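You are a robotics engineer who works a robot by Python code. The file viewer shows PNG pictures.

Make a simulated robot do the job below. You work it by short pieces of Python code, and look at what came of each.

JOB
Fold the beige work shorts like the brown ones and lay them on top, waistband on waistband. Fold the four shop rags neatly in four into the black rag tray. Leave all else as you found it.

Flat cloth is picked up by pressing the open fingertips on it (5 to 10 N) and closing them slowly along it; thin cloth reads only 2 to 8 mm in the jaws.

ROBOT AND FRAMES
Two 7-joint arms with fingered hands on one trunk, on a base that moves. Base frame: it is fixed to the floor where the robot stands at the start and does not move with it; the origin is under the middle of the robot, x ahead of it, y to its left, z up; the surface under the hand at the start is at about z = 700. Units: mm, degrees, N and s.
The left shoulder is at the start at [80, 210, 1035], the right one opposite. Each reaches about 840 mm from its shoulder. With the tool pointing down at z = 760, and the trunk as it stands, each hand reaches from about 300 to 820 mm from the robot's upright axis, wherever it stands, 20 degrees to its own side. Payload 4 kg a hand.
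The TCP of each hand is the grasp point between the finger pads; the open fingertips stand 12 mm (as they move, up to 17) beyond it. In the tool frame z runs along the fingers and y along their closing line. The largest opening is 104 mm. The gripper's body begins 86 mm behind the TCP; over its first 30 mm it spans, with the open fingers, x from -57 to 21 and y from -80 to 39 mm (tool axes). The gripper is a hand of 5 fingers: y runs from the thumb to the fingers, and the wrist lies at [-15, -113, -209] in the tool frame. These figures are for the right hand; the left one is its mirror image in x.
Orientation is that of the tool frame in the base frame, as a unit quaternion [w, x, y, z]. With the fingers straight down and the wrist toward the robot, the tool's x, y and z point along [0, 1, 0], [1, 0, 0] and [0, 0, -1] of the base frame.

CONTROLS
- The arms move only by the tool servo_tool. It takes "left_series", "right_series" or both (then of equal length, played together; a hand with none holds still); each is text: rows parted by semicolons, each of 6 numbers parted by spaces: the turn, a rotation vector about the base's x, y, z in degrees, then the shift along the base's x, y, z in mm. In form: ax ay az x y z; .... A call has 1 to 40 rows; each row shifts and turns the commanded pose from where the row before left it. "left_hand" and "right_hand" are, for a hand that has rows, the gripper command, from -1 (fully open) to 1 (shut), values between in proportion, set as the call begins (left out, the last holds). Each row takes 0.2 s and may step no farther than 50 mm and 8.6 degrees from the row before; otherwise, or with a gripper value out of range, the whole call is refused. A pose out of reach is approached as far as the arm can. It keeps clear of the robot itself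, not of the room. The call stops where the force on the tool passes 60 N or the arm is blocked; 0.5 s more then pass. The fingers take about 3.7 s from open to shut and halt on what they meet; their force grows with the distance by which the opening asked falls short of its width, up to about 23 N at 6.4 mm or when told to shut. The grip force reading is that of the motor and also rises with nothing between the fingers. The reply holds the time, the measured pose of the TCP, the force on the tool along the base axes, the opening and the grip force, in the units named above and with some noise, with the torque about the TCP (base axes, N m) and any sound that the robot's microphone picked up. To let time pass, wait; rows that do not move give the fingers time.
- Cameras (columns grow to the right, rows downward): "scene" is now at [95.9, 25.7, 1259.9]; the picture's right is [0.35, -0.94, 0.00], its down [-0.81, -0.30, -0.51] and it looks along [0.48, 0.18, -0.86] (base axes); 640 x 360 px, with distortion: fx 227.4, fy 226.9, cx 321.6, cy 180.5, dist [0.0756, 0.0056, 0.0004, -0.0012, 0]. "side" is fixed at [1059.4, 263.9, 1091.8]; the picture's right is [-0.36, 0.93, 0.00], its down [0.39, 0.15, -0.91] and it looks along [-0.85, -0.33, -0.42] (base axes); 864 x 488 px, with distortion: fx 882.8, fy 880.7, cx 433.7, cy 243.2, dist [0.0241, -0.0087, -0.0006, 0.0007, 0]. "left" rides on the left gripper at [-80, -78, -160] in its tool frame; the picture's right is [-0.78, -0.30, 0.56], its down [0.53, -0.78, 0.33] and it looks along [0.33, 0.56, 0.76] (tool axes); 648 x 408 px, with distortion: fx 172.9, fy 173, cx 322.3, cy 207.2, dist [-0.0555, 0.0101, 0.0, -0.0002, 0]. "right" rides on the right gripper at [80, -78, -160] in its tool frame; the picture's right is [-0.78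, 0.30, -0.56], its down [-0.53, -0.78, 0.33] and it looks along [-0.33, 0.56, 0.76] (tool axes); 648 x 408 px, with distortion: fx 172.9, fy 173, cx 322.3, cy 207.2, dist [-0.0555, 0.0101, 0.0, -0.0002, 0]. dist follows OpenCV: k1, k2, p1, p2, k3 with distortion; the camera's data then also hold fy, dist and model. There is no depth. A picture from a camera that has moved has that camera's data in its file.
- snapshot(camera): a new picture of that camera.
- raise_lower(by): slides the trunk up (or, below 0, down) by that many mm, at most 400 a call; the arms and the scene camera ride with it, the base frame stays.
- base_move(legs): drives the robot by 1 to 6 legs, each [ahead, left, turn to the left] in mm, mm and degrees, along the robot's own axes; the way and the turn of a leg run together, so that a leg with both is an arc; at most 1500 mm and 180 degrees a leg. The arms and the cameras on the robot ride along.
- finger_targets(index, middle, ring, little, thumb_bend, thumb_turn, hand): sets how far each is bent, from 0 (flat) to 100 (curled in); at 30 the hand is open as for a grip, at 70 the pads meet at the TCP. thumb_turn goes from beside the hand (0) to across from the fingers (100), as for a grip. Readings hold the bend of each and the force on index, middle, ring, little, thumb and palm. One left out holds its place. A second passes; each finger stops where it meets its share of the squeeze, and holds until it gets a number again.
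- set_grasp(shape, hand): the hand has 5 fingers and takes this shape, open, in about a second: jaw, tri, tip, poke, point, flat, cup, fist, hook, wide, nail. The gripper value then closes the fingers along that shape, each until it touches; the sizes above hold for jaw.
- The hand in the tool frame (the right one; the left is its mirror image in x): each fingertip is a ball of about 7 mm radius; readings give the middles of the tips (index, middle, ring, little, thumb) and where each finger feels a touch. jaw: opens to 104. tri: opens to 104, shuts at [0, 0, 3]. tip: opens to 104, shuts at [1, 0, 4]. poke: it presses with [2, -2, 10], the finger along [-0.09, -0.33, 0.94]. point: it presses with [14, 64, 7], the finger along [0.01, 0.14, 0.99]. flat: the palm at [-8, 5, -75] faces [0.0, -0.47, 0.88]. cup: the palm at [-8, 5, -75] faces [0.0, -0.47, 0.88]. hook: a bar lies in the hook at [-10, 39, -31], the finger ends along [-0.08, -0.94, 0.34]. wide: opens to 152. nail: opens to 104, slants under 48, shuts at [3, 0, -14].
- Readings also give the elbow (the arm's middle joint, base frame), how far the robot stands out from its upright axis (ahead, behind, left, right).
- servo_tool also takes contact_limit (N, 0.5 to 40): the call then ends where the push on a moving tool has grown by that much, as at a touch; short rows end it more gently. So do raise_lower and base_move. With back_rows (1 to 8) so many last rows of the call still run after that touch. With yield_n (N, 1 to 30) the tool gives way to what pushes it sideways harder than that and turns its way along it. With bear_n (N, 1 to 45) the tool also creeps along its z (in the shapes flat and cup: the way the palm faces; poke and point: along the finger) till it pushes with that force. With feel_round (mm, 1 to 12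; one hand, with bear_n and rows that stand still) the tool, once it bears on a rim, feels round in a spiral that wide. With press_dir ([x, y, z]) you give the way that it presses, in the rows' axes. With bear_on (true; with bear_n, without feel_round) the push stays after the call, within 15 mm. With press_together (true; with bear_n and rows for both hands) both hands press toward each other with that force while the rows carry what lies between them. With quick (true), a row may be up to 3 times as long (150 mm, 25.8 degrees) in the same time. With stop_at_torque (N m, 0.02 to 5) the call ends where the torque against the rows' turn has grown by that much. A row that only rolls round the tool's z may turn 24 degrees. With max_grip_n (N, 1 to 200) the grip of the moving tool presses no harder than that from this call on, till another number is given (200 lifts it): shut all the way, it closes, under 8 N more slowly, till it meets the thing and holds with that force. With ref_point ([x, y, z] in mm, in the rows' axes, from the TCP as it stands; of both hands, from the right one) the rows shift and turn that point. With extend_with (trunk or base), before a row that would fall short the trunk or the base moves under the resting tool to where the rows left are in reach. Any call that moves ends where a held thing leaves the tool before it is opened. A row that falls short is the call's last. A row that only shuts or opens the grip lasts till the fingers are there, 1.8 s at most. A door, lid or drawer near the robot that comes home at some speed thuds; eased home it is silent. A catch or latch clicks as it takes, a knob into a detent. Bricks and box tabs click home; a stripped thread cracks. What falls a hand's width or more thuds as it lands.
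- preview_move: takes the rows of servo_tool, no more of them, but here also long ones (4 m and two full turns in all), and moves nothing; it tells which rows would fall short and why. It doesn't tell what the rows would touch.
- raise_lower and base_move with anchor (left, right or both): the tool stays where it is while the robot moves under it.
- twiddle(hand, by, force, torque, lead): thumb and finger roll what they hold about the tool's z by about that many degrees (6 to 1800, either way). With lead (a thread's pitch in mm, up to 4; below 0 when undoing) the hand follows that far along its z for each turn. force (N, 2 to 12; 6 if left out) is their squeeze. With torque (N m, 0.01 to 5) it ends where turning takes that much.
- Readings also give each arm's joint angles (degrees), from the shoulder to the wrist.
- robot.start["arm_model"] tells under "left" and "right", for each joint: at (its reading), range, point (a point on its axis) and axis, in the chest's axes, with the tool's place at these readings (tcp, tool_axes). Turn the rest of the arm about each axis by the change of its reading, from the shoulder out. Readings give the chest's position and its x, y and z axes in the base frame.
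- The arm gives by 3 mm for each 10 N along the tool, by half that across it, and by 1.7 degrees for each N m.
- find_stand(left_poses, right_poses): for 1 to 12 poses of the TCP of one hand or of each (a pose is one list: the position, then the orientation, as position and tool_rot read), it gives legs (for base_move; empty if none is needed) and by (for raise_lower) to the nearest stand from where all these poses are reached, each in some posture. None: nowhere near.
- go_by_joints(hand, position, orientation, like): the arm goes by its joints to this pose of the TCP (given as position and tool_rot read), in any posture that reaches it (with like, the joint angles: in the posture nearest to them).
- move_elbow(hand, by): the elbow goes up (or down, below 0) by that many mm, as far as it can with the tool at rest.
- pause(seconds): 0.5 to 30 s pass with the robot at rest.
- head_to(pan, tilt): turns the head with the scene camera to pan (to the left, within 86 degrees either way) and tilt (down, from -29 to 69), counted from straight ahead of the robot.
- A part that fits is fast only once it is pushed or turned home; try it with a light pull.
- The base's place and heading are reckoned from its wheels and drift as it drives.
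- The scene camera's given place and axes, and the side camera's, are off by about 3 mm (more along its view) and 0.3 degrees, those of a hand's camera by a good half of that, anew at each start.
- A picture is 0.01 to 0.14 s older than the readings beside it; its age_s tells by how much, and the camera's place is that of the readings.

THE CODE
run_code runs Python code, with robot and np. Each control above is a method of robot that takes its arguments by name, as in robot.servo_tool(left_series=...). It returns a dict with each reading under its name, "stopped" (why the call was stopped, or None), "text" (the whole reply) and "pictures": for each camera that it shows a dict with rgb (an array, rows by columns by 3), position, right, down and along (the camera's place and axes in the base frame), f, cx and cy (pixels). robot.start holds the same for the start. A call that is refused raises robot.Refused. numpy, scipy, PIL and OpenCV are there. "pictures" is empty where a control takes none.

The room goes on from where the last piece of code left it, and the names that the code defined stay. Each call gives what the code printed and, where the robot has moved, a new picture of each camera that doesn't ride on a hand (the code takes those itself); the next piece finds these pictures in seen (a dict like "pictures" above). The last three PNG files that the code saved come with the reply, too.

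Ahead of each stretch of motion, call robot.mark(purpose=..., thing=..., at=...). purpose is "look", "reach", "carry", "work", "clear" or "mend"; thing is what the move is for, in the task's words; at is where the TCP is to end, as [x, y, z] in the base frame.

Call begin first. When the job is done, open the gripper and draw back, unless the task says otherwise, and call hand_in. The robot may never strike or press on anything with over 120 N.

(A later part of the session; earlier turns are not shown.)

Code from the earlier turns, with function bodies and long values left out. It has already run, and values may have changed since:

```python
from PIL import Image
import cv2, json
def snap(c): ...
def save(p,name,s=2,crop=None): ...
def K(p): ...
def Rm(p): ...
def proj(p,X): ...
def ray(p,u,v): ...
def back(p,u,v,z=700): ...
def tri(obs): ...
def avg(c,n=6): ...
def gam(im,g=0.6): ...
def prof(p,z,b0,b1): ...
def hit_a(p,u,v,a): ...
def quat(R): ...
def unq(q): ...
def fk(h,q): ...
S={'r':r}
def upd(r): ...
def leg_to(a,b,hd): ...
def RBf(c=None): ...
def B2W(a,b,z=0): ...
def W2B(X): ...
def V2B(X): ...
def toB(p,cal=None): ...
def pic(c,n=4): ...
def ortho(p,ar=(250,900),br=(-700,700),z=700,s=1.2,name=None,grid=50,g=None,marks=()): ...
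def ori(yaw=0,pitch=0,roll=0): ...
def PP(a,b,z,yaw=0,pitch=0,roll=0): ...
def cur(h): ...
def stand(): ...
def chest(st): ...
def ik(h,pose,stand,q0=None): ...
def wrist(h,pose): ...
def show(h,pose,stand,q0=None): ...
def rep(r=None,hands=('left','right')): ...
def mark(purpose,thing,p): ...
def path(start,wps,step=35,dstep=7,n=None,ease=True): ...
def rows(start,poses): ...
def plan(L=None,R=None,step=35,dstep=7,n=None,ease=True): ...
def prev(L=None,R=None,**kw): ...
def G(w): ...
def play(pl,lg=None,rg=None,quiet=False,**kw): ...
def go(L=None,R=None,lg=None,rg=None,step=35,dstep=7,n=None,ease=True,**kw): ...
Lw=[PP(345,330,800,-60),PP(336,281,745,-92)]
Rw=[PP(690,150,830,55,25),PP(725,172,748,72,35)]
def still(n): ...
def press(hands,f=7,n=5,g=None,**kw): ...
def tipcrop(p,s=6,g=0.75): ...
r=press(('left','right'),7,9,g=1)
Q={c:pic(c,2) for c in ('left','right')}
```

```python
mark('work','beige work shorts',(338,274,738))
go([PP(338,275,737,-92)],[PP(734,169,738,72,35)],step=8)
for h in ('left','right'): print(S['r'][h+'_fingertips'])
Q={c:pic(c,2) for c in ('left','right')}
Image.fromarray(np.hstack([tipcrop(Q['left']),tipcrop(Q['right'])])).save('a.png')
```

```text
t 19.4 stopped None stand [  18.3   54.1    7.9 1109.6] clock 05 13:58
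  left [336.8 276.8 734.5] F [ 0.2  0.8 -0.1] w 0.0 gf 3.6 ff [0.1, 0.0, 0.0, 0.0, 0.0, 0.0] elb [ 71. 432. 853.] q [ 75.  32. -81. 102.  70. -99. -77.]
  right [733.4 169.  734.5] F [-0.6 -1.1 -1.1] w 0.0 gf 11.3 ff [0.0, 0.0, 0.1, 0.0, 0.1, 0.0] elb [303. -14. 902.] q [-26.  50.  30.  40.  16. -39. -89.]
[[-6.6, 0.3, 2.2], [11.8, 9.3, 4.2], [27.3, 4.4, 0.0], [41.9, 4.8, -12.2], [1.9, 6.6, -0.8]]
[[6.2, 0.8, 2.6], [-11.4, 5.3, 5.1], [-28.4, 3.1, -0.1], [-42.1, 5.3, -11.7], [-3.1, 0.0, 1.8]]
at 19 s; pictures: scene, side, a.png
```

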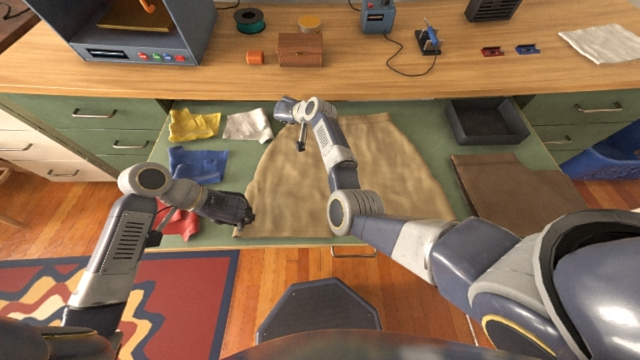

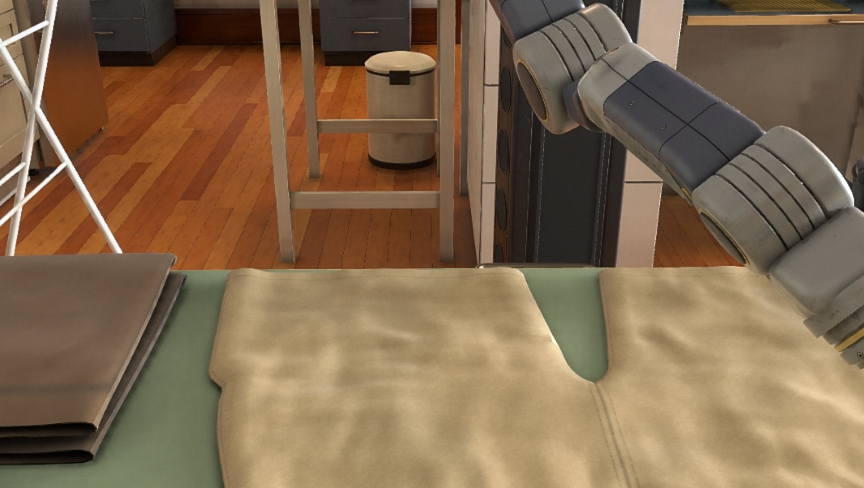

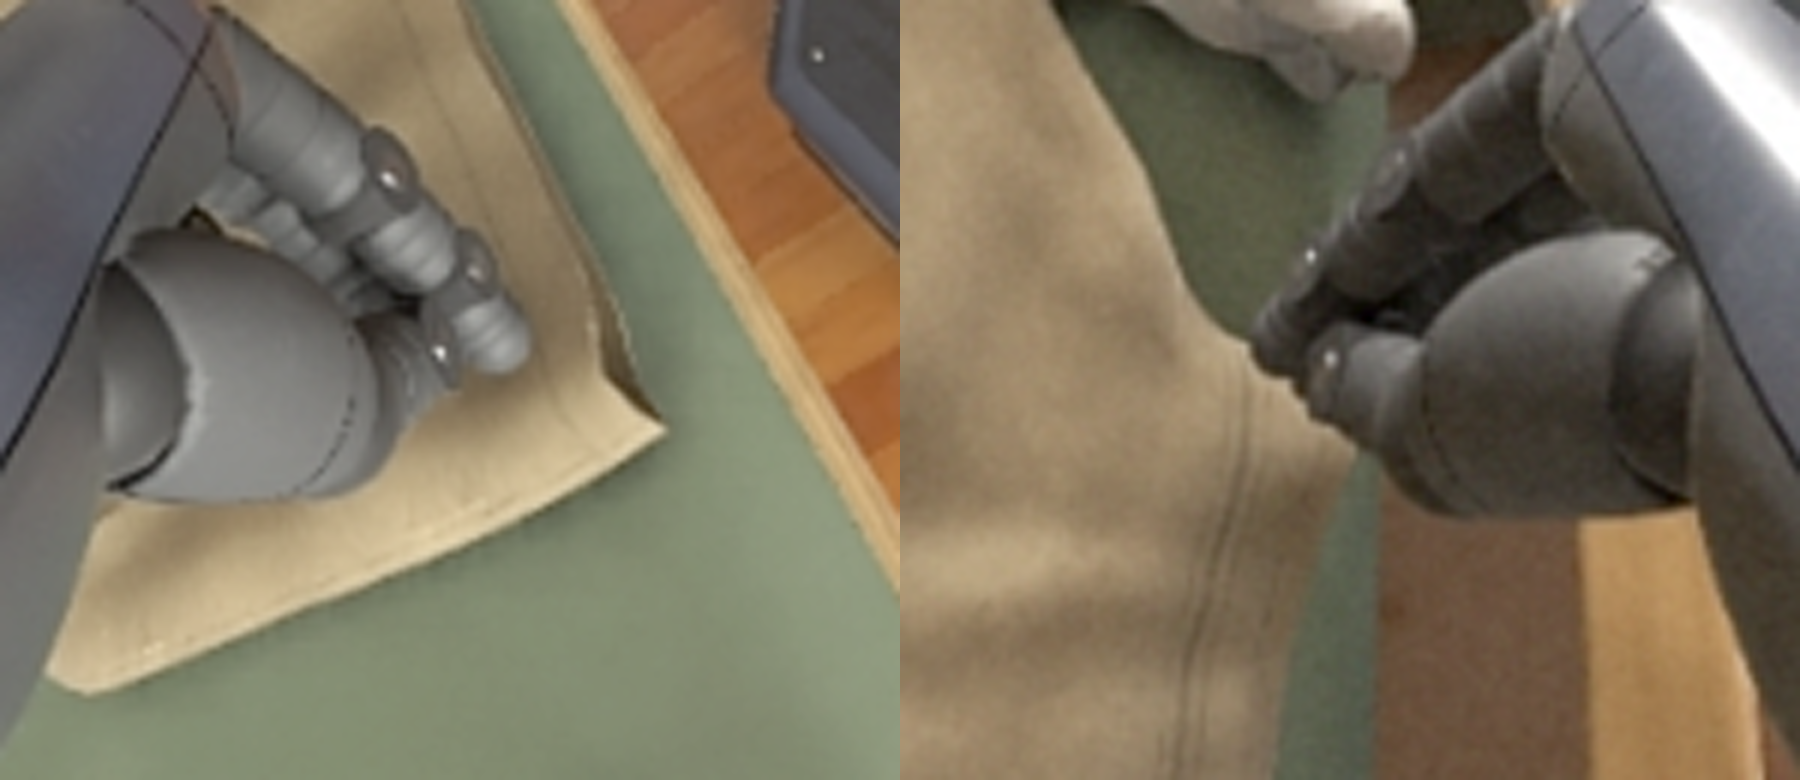

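```python
Q['scene']=pic('scene')
save(gam(Q['left']['rgb'],0.8),'a.png',4,(200,120,440,360))
save(gam(Q['right']['rgb'],0.7),'b.png',4,(180,100,420,340))
save(Q['scene'],'c.png',7,(190,90,350,250))
```

```text
at 20 s; pictures: a.png, b.png, c.png
```

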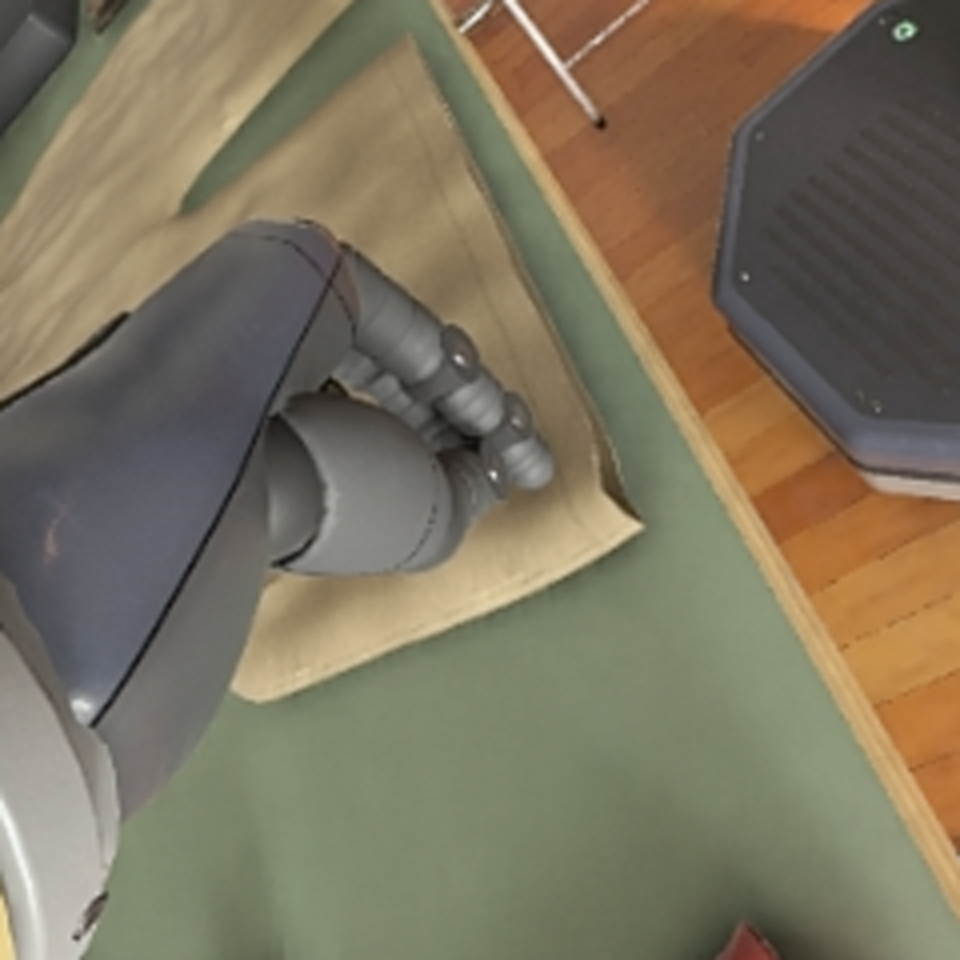

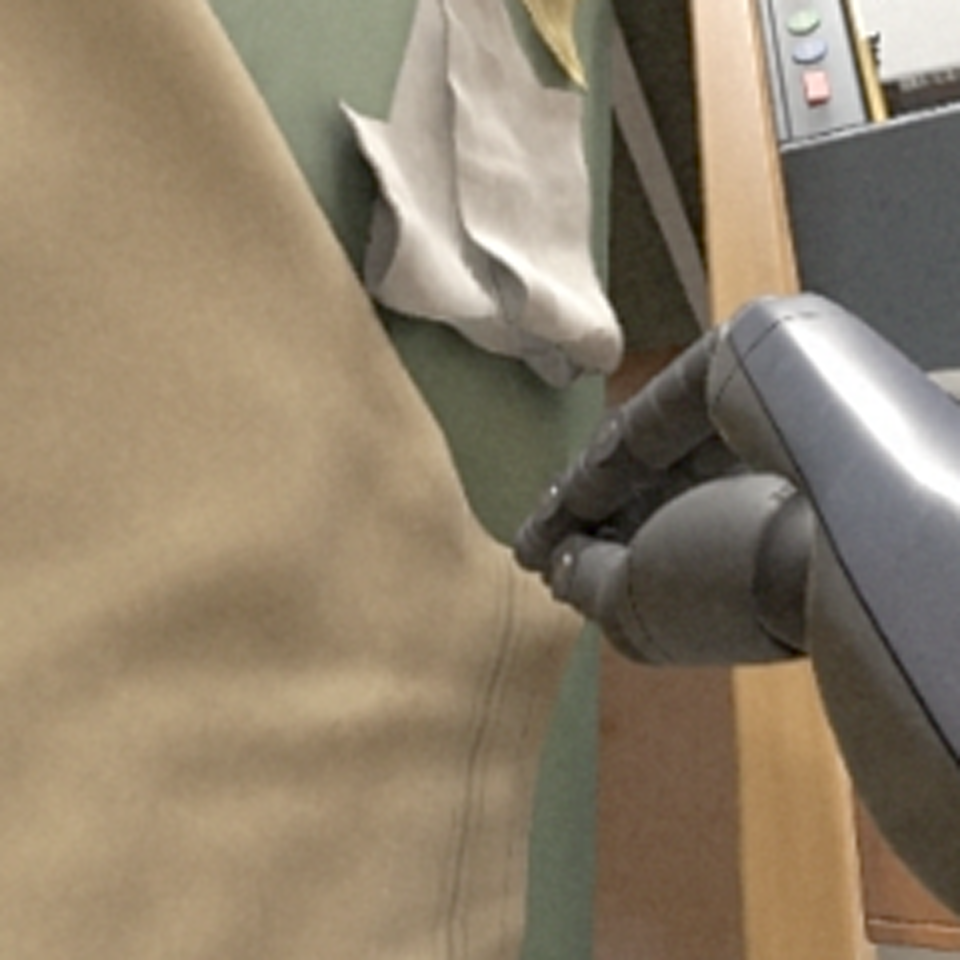

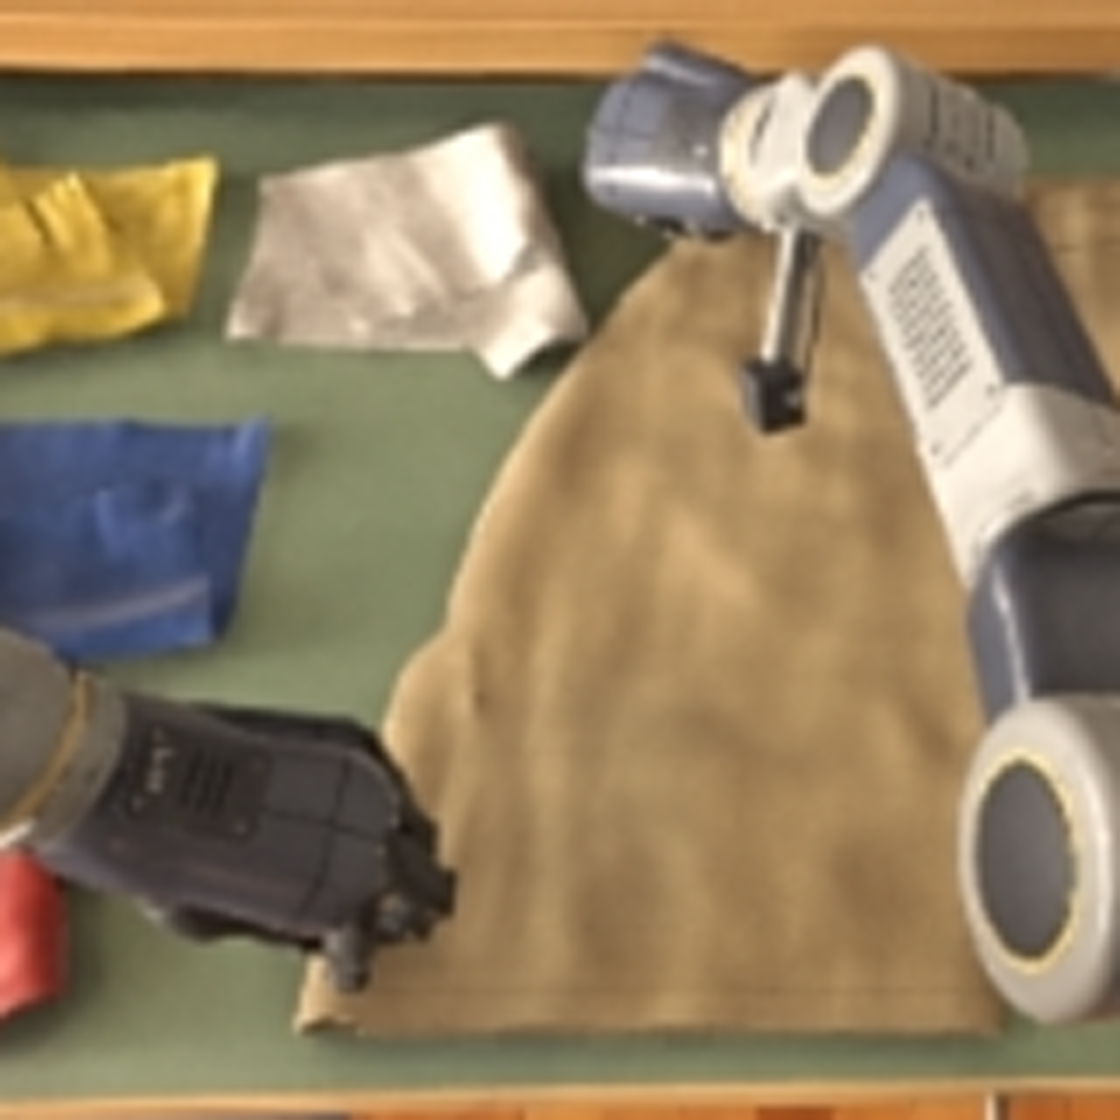

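```python
Image.fromarray(np.hstack([ortho(Q['left'],ar=(270,420),br=(200,360),z=705,s=4,grid=20),ortho(Q['right'],ar=(670,820),br=(100,260),z=708,s=4,grid=20,g=0.7)])).save('a.png')
Q['side']=pic('side')
ortho(Q['scene'],br=(-450,450),s=1.6,z=705,name='b.png')
ortho(Q['side'],ar=(270,650),br=(-450,450),s=1.6,z=705,name='c.png');
```

```text
at 20 s; pictures: a.png, b.png, c.png
```

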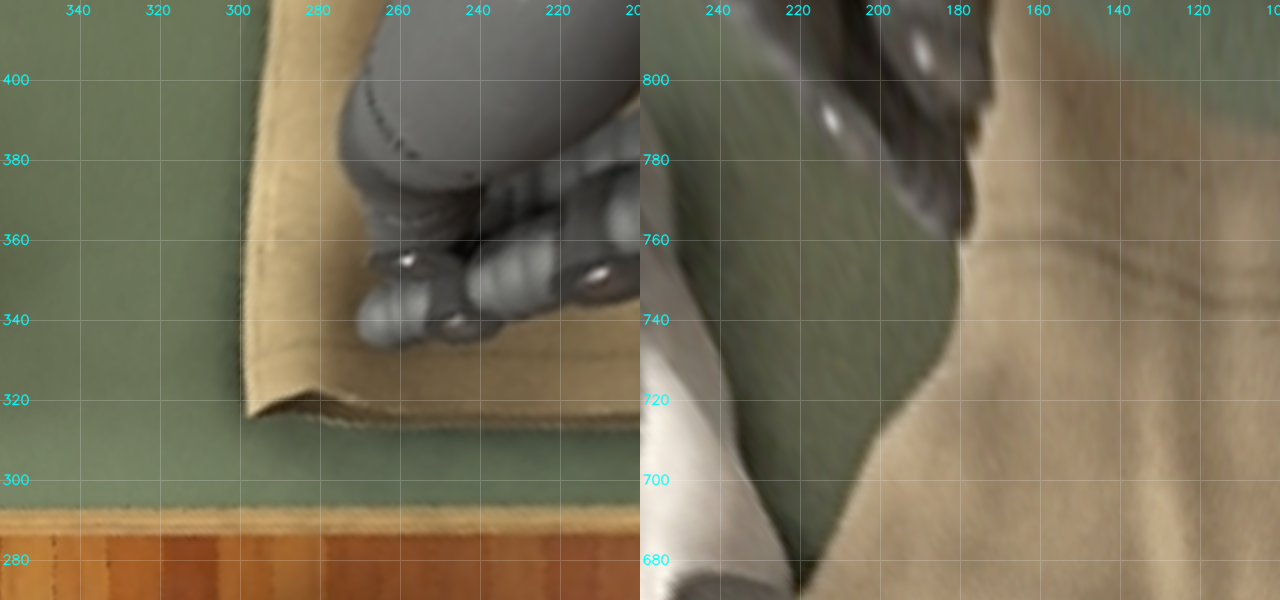

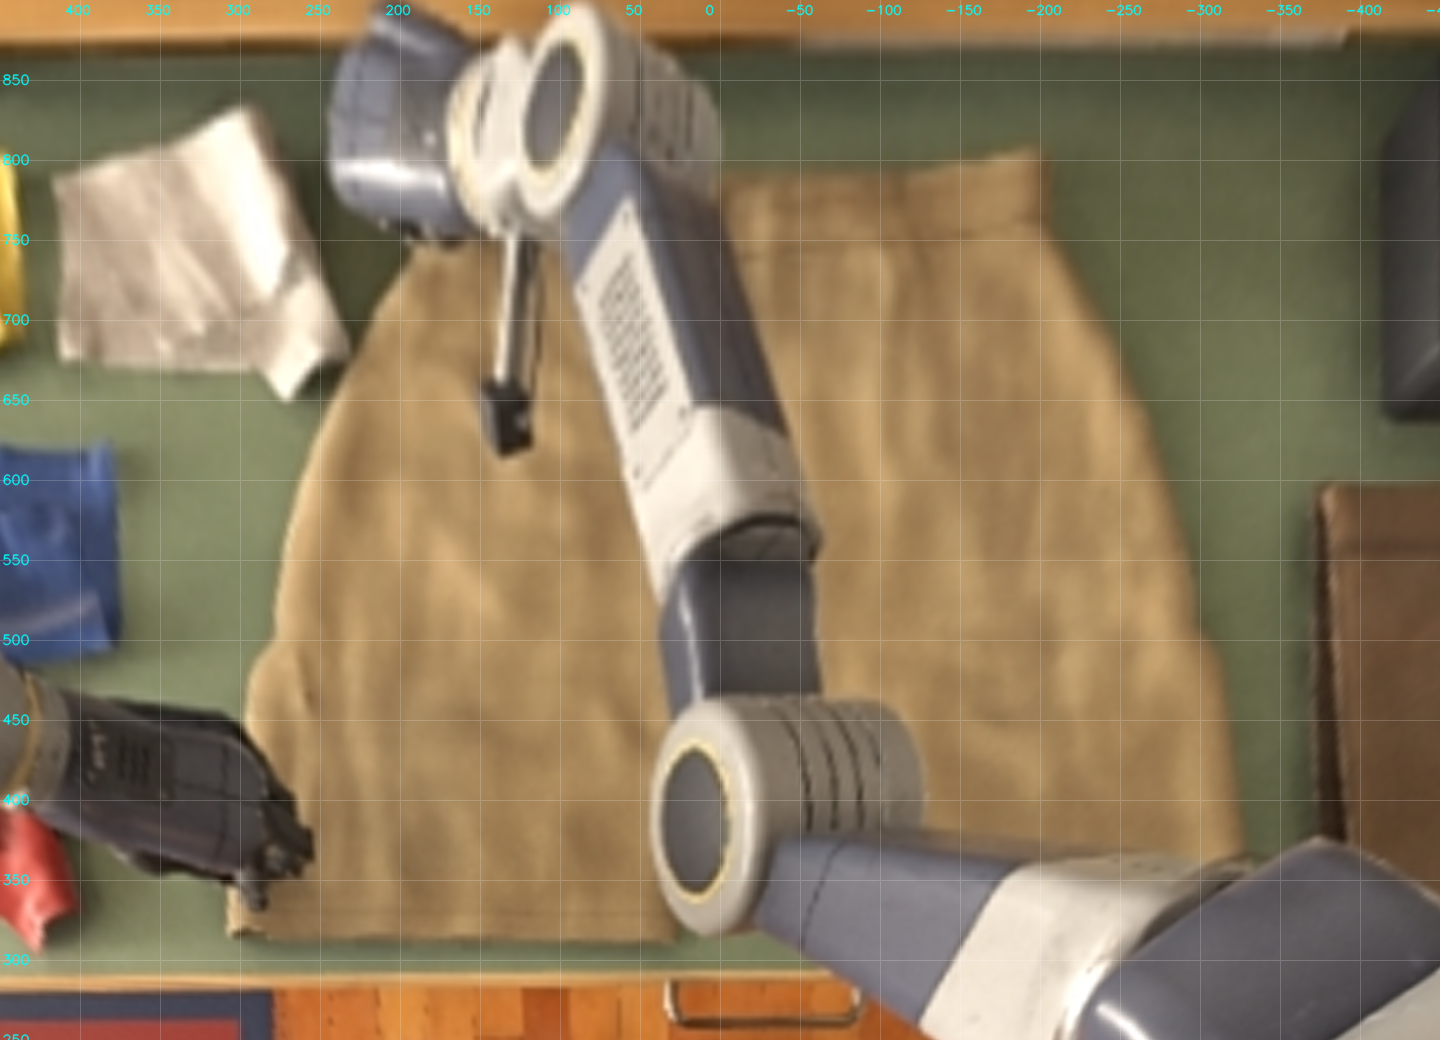

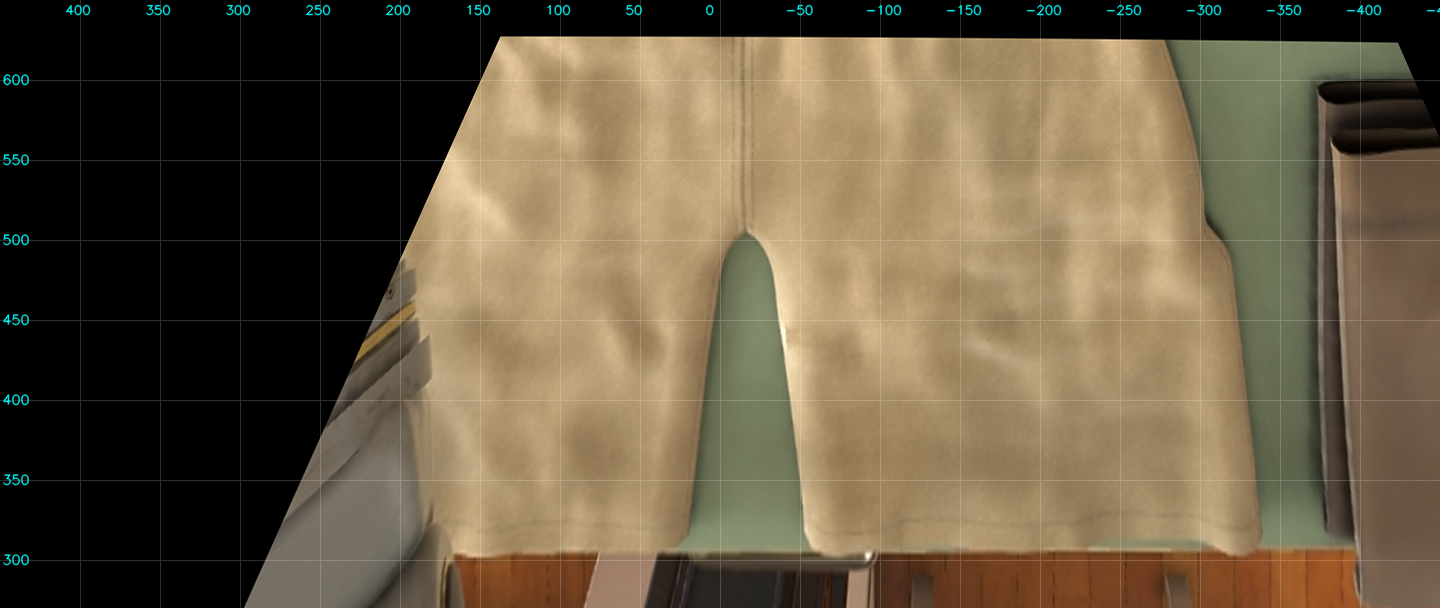

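```python
mark('mend','beige work shorts',(340,255,712))
go([PP(339,262,733,-92),PP(340,255,727,-92)],[PP(735,145,735,76,35),PP(738,135,729,78,35)],lg=G(54),rg=G(54),n=9)
go([PP(340,255,715,-92)],[PP(738,135,718,78,35)],n=3,quiet=True)
r=press(('left','right'),8,6)
Q={c:pic(c,2) for c in ('left','right')}
im1=np.hstack([tipcrop(Q['left']),tipcrop(Q['right'])])
def slide(hands,d,n,tail):
    out={}
    for h in hands:
        v=RBf().apply(np.array(d[h],float))/n
        out[h+'_series']='; '.join(['0 0 0 0 0 0']+['0 0 0 %.2f %.2f %.2f'%tuple(v)]*n+['0 0 0 0 0 0']*tail)
    return out
r=upd(robot.servo_tool(**slide(('left','right'),{'left':(0,-14,0),'right':(0,-14,0)},9,2),left_hand=1,right_hand=1,bear_n=8,press_dir=[0,0,-1]));rep()
for h in ('left','right'): print(S['r'][h+'_fingertips'])
Q={c:pic(c,2) for c in ('left','right')}
Image.fromarray(im1).save('a.png')
Image.fromarray(np.hstack([tipcrop(Q['left']),tipcrop(Q['right'])])).save('b.png')
```

```text
t 22.0 stopped None stand [  18.3   54.1    7.9 1109.6] clock 05 14:00
  left [340.7 254.4 727.1] F [-0.   1.5  1.7] w 54.5 gf 0.0 ff [0.0, 0.1, 0.0, 0.0, 0.0, 0.0] elb [ 76. 423. 849.] q [ 72.  30. -83. 102.  68. -97. -76.]
  right [737.8 133.8 728.8] F [-1.2  1.5  2.5] w 54.0 gf 0.1 ff [0.0, 0.0, 0.0, 0.1, 0.0, 0.0] elb [311. -30. 901.] q [-21.  49.  29.  40.  20. -45. -98.]
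t 24.6 stopped None stand [  18.3   54.1    7.9 1109.7] clock 05 14:00
  left [339.8 255.  713.1] F [0.6 0.5 8. ] w 52.9 gf 0.1 ff [0.0, 0.1, 0.0, 0.0, 0.1, 0.0] elb [ 71. 418. 846.] q [ 74.  29. -84. 100.  66. -96. -79.]
  right [738.4 135.4 715.6] F [-2.8 -0.5  7.9] w 53.9 gf 0.1 ff [0.1, 0.0, 0.0, 0.0, 0.4, 0.0] elb [314. -31. 902.] q [ -20.   50.   29.   36.   22.  -42. -101.]
t 29.8 stopped None stand [  18.3   54.1    7.9 1109.7] clock 05 14:02
  left [340.2 242.  712.6] F [2.2 3.4 8.6] w 7.7 gf 23.2 ff [0.0, 0.0, 0.0, 0.0, 0.1, 0.1] elb [ 73. 412. 843.] q [ 73.  28. -85. 101.  65. -95. -77.]
  right [738.7 123.8 714.1] F [-3.   3.4  8.5] w 0.0 gf 22.3 ff [0.0, 0.0, 0.0, 0.1, 0.0, 0.1] elb [313. -36. 898.] q [ -19.   49.   29.   37.   24.  -44. -103.]
[[-7.8, 18.0, 3.3], [11.1, 13.4, 3.3], [28.0, 11.6, 0.2], [42.3, 15.4, -12.2], [-1.7, 1.4, 0.2]]
[[4.9, 4.5, 4.5], [-12.5, 1.2, 5.3], [-27.6, 0.4, -0.4], [-42.0, 0.9, -11.8], [-0.9, -11.8, 3.4]]
at 30 s; pictures: scene, side, a.png, b.png
```

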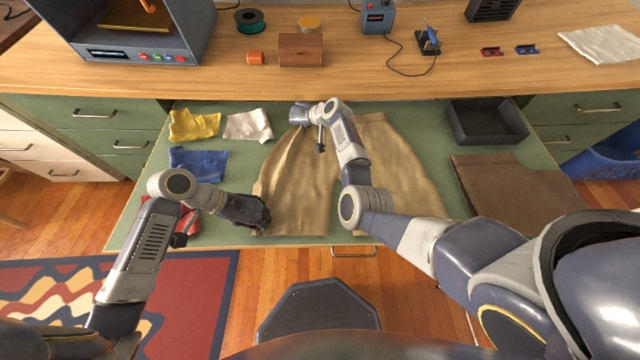

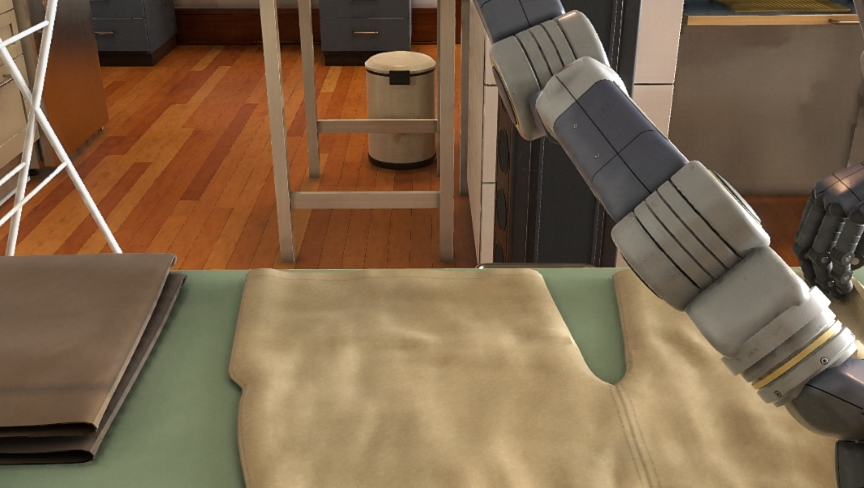

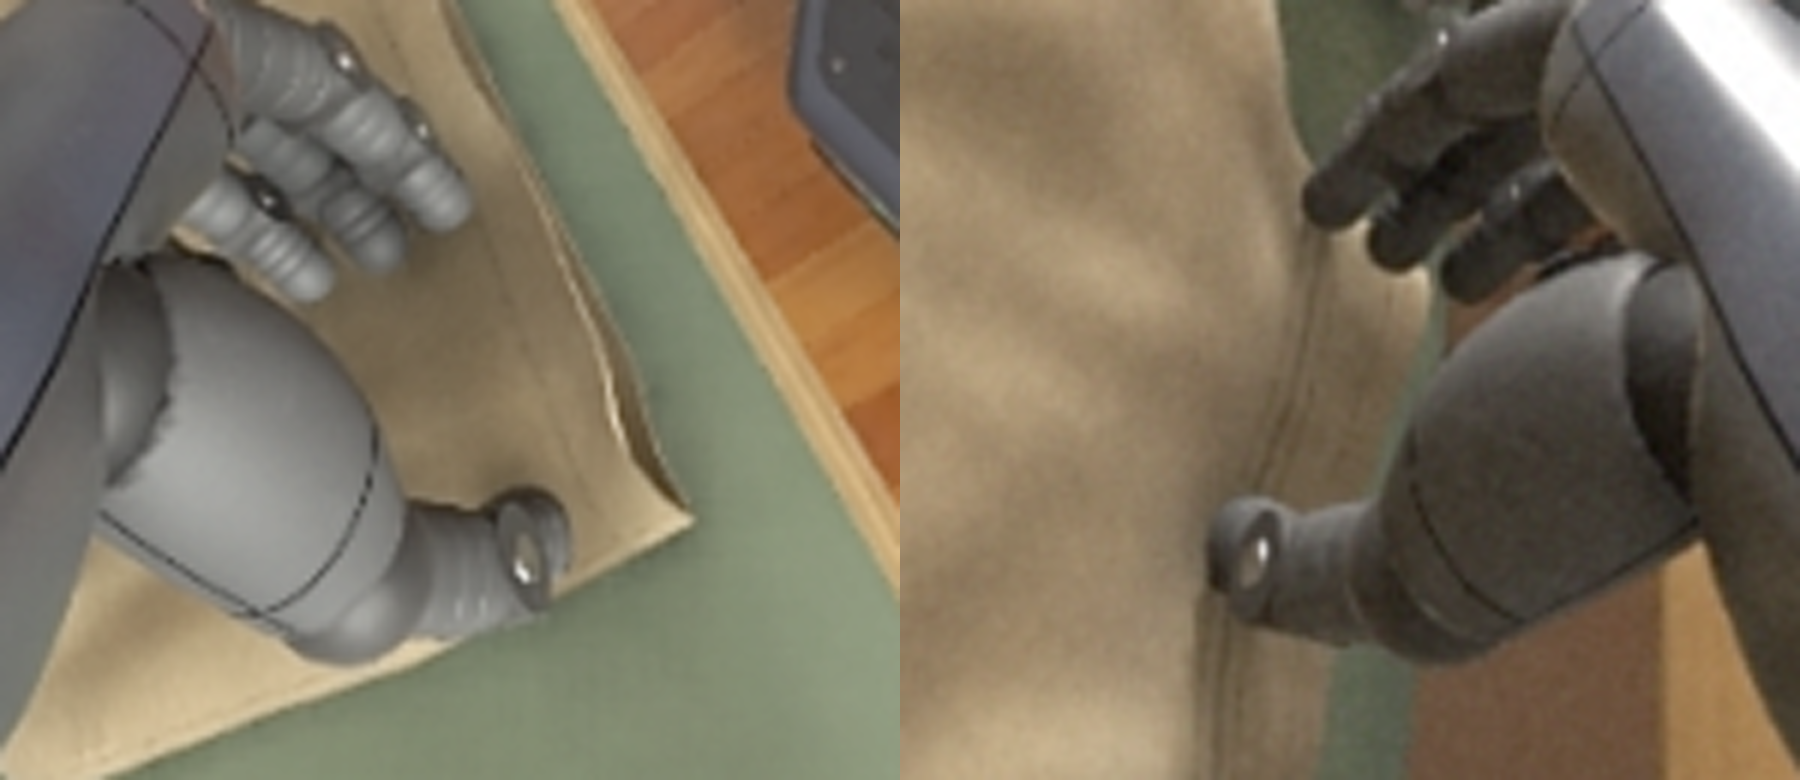

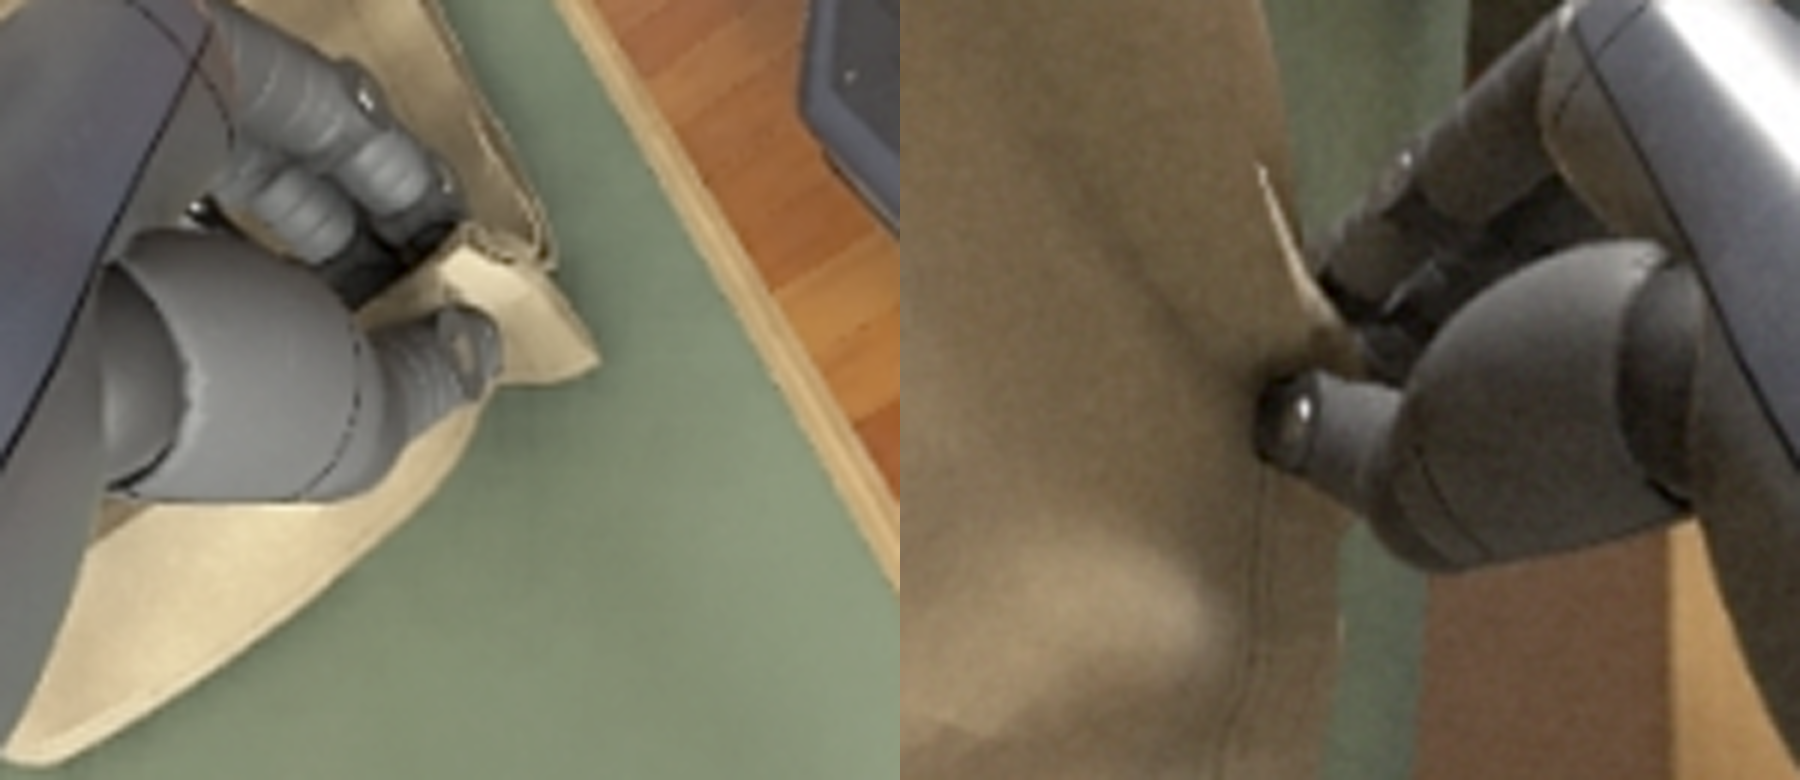

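```python
Q['scene']=pic('scene');Q['side']=pic('side')
ortho(Q['scene'],br=(-450,450),s=1.6,z=705,name='b.png')
ortho(Q['side'],ar=(270,650),br=(-450,450),s=1.6,z=705,name='c.png');
Rw=[PP(732,108,745,78,35,3),PP(726,55,778,80,35,10),PP(726,-15,783,82,35,16),PP(730,-70,765,85,35,22),PP(736,-100,738,88,35,25)]
for Lend in (-60,-120,-170):
    Lw=[PP(342,222,765,-92,0,3),PP(347,140,835,-92,0,10),PP(352,50,865,-91,0,16),PP(358,(50+Lend)/2,862,-90,0,20),PP(360,Lend,840,-90,0,24)]
    prev(Lw,Rw,step=20)
    show('left',Lw[-1],stand(),np.array(S['r']['left_joint angles']))
show('right',Rw[-1],stand(),np.array(S['r']['right_joint angles']))
```

```text
22 rows: left hand would fall short: row 19, 20, 21, 22 (row 19: the arm would meet the other arm; short by 16.0 mm and 1.0 degrees; the last pose is in reach with the trunk moved by -150.0 mm; with extend_with the robot looks for a place from which the rows are in reach)
left fingertips at the last pose, as now bent (base frame): [[355.0, 65.0, 827.0], [370.0, 75.0, 828.0], [385.0, 82.0, 832.0], [401.0, 80.0, 842.0], [355.0, 80.0, 835.0]]
right fingertips at the last pose, as now bent (base frame): [[714.0, 193.0, 729.0], [731.0, 192.0, 736.0], [743.0, 188.0, 747.0], [750.0, 184.0, 763.0], [725.0, 178.0, 726.0]]
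left [360. -60. 840.] err 0.0 q [-18.  67. -66.  78.  64. -93. -10.] elb [339. 242. 985.] wr [ 375.  -41. 1077.] d 441
25 rows: left hand would fall short: row 17, 18, 19, 20, 21, 22, 23, 24, 25 (row 17: the arm would meet the other arm; short by 4.0 mm and 0.0 degrees; another posture of the arm reaches the last pose; with extend_with the robot looks for a place from which the rows are in reach)
left fingertips at the last pose, as now bent (base frame): [[378.0, 9.0, 827.0], [393.0, 19.0, 828.0], [408.0, 26.0, 832.0], [424.0, 25.0, 842.0], [378.0, 24.0, 835.0]]
right fingertips at the last pose, as now bent (base frame): [[715.0, 193.0, 729.0], [732.0, 192.0, 736.0], [743.0, 189.0, 747.0], [750.0, 184.0, 763.0], [725.0, 178.0, 726.0]]
left [ 360. -120.  840.] err 0.0 q [-29.  71. -67.  65.  65. -89. -11.] elb [ 337.  188. 1007.] wr [ 375. -101. 1077.] d 485
28 rows: left hand would fall short: row 17, 18, 19, 20, 21, 22, 23, 24, 25, 26, 27, 28 (row 17: the arm would meet the other arm; short by 13.0 mm and 0.0 degrees; another posture of the arm reaches the last pose; with extend_with the robot looks for a place from which the rows are in reach)
left fingertips at the last pose, as now bent (base frame): [[397.0, -37.0, 827.0], [412.0, -27.0, 829.0], [428.0, -20.0, 832.0], [443.0, -22.0, 842.0], [397.0, -22.0, 835.0]]
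right fingertips at the last pose, as now bent (base frame): [[714.0, 193.0, 729.0], [731.0, 192.0, 736.0], [743.0, 188.0, 747.0], [750.0, 184.0, 763.0], [725.0, 178.0, 726.0]]
left [ 360. -170.  840.] err 0.0 q [-38.  76. -67.  51.  67. -85. -13.] elb [ 325.  141. 1028.] wr [ 375. -151. 1077.] d 524
right [ 736. -100.  738.] err 0.0 q [  14.   54.   40.   24.   41.  -77. -136.] elb [ 358. -159.  922.] wr [ 625. -278.  851.] d 579
at 30 s; pictures: scene, side, b.png, c.png
```

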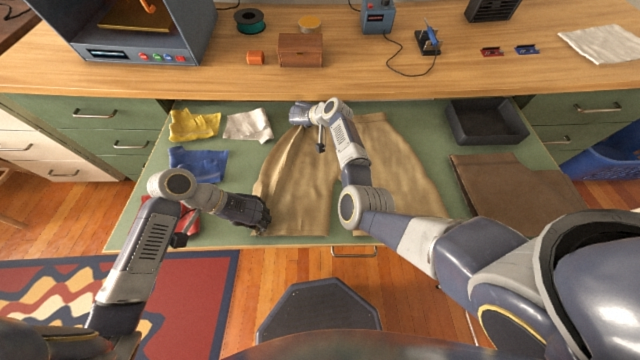

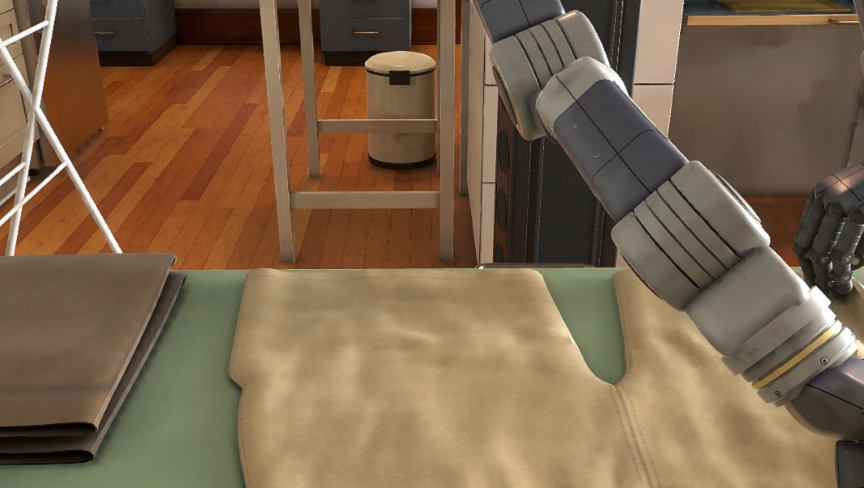

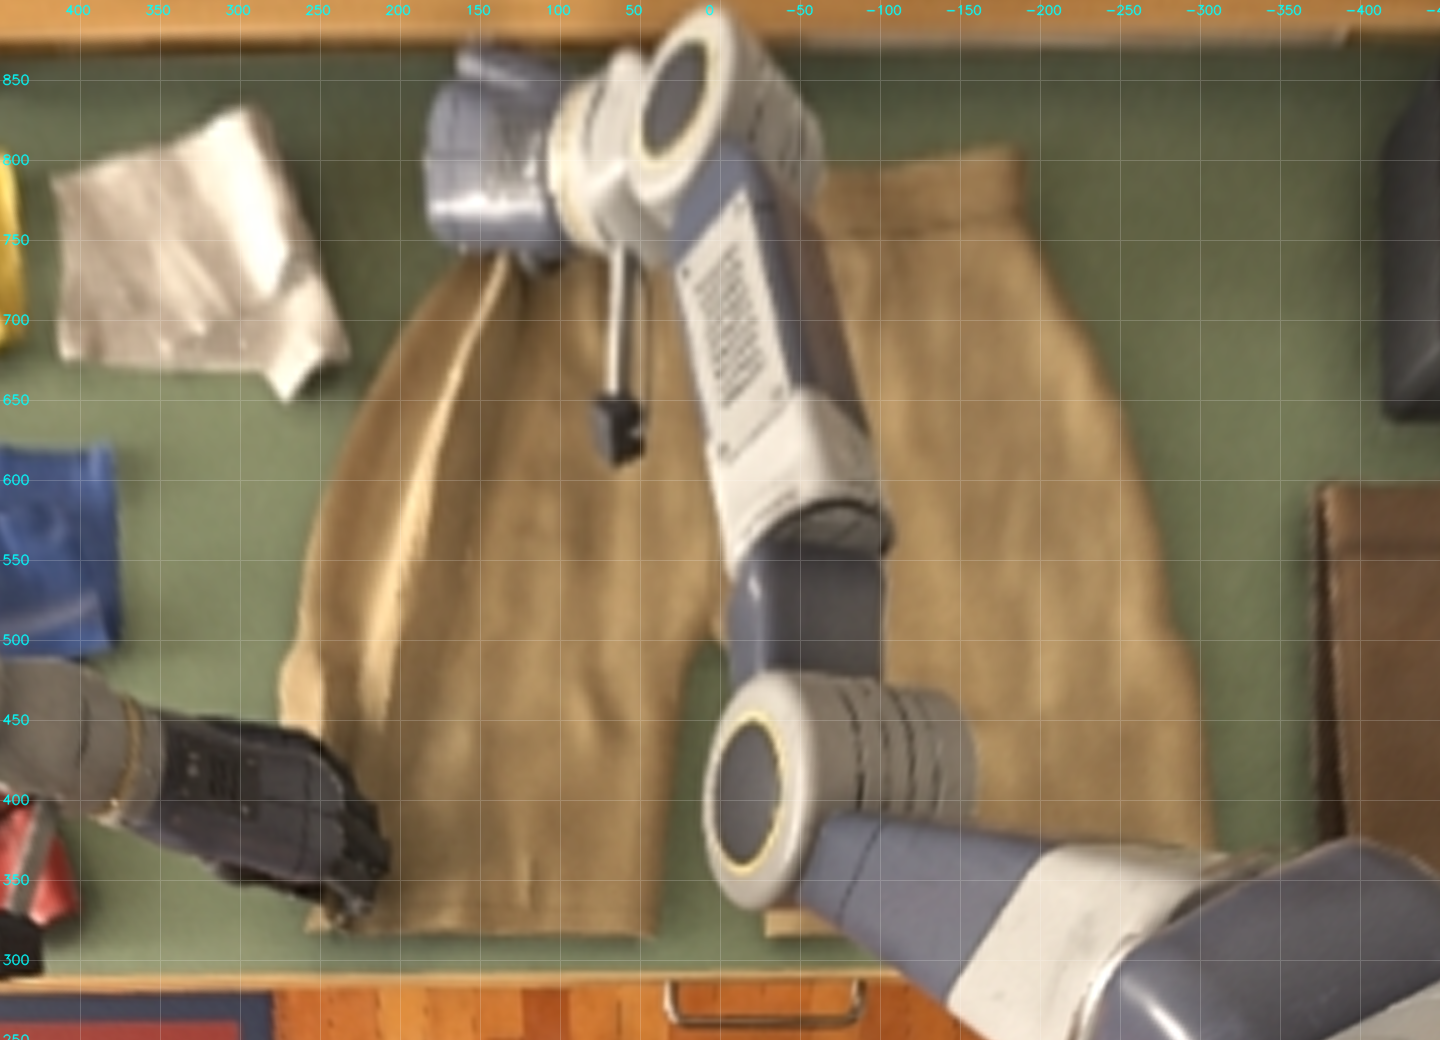

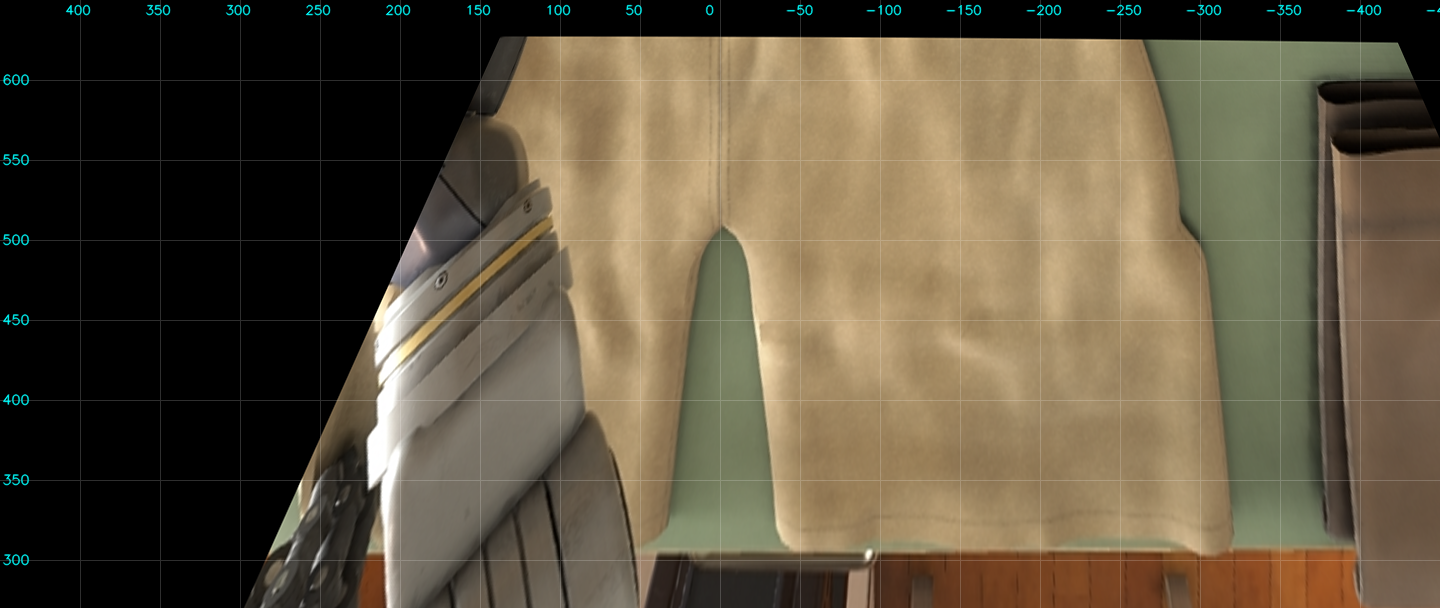

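```python
mark('work','beige work shorts',(355,90,852))
go([PP(342,224,765,-92,0,3),PP(348,160,825,-92,0,8),PP(355,90,855,-91,0,12)],[PP(732,108,745,78,35,3),PP(726,60,776,80,35,10),PP(724,5,786,82,35,15)],step=20)
Q={c:pic(c,2) for c in ('left','right')}
save(gam(Q['left']['rgb'],0.8),'a.png',2);save(gam(Q['right']['rgb'],0.7),'b.png',2)
```

```text
t 33.4 stopped None stand [  18.3   54.1    7.9 1109.6] clock 05 14:04
  left [354.7  89.4 851.5] F [2.4 0.1 0.5] w 7.4 gf 23.3 ff [0.0, 0.0, 0.0, 0.1, 0.0, 0.1] elb [272. 392. 921.] q [ 18.  53. -65. 107.  68. -97. -24.]
  right [723.9   2.7 780.6] F [-0.5  1.8  1.3] w 0.0 gf 22.3 ff [0.1, 0.0, 0.1, 0.0, 0.0, 0.0] elb [312. -81. 880.] q [  -7.   43.   34.   56.   38.  -71. -110.]
  off target right 5.9 0.4
at 33 s; pictures: scene, side, a.png, b.png
```

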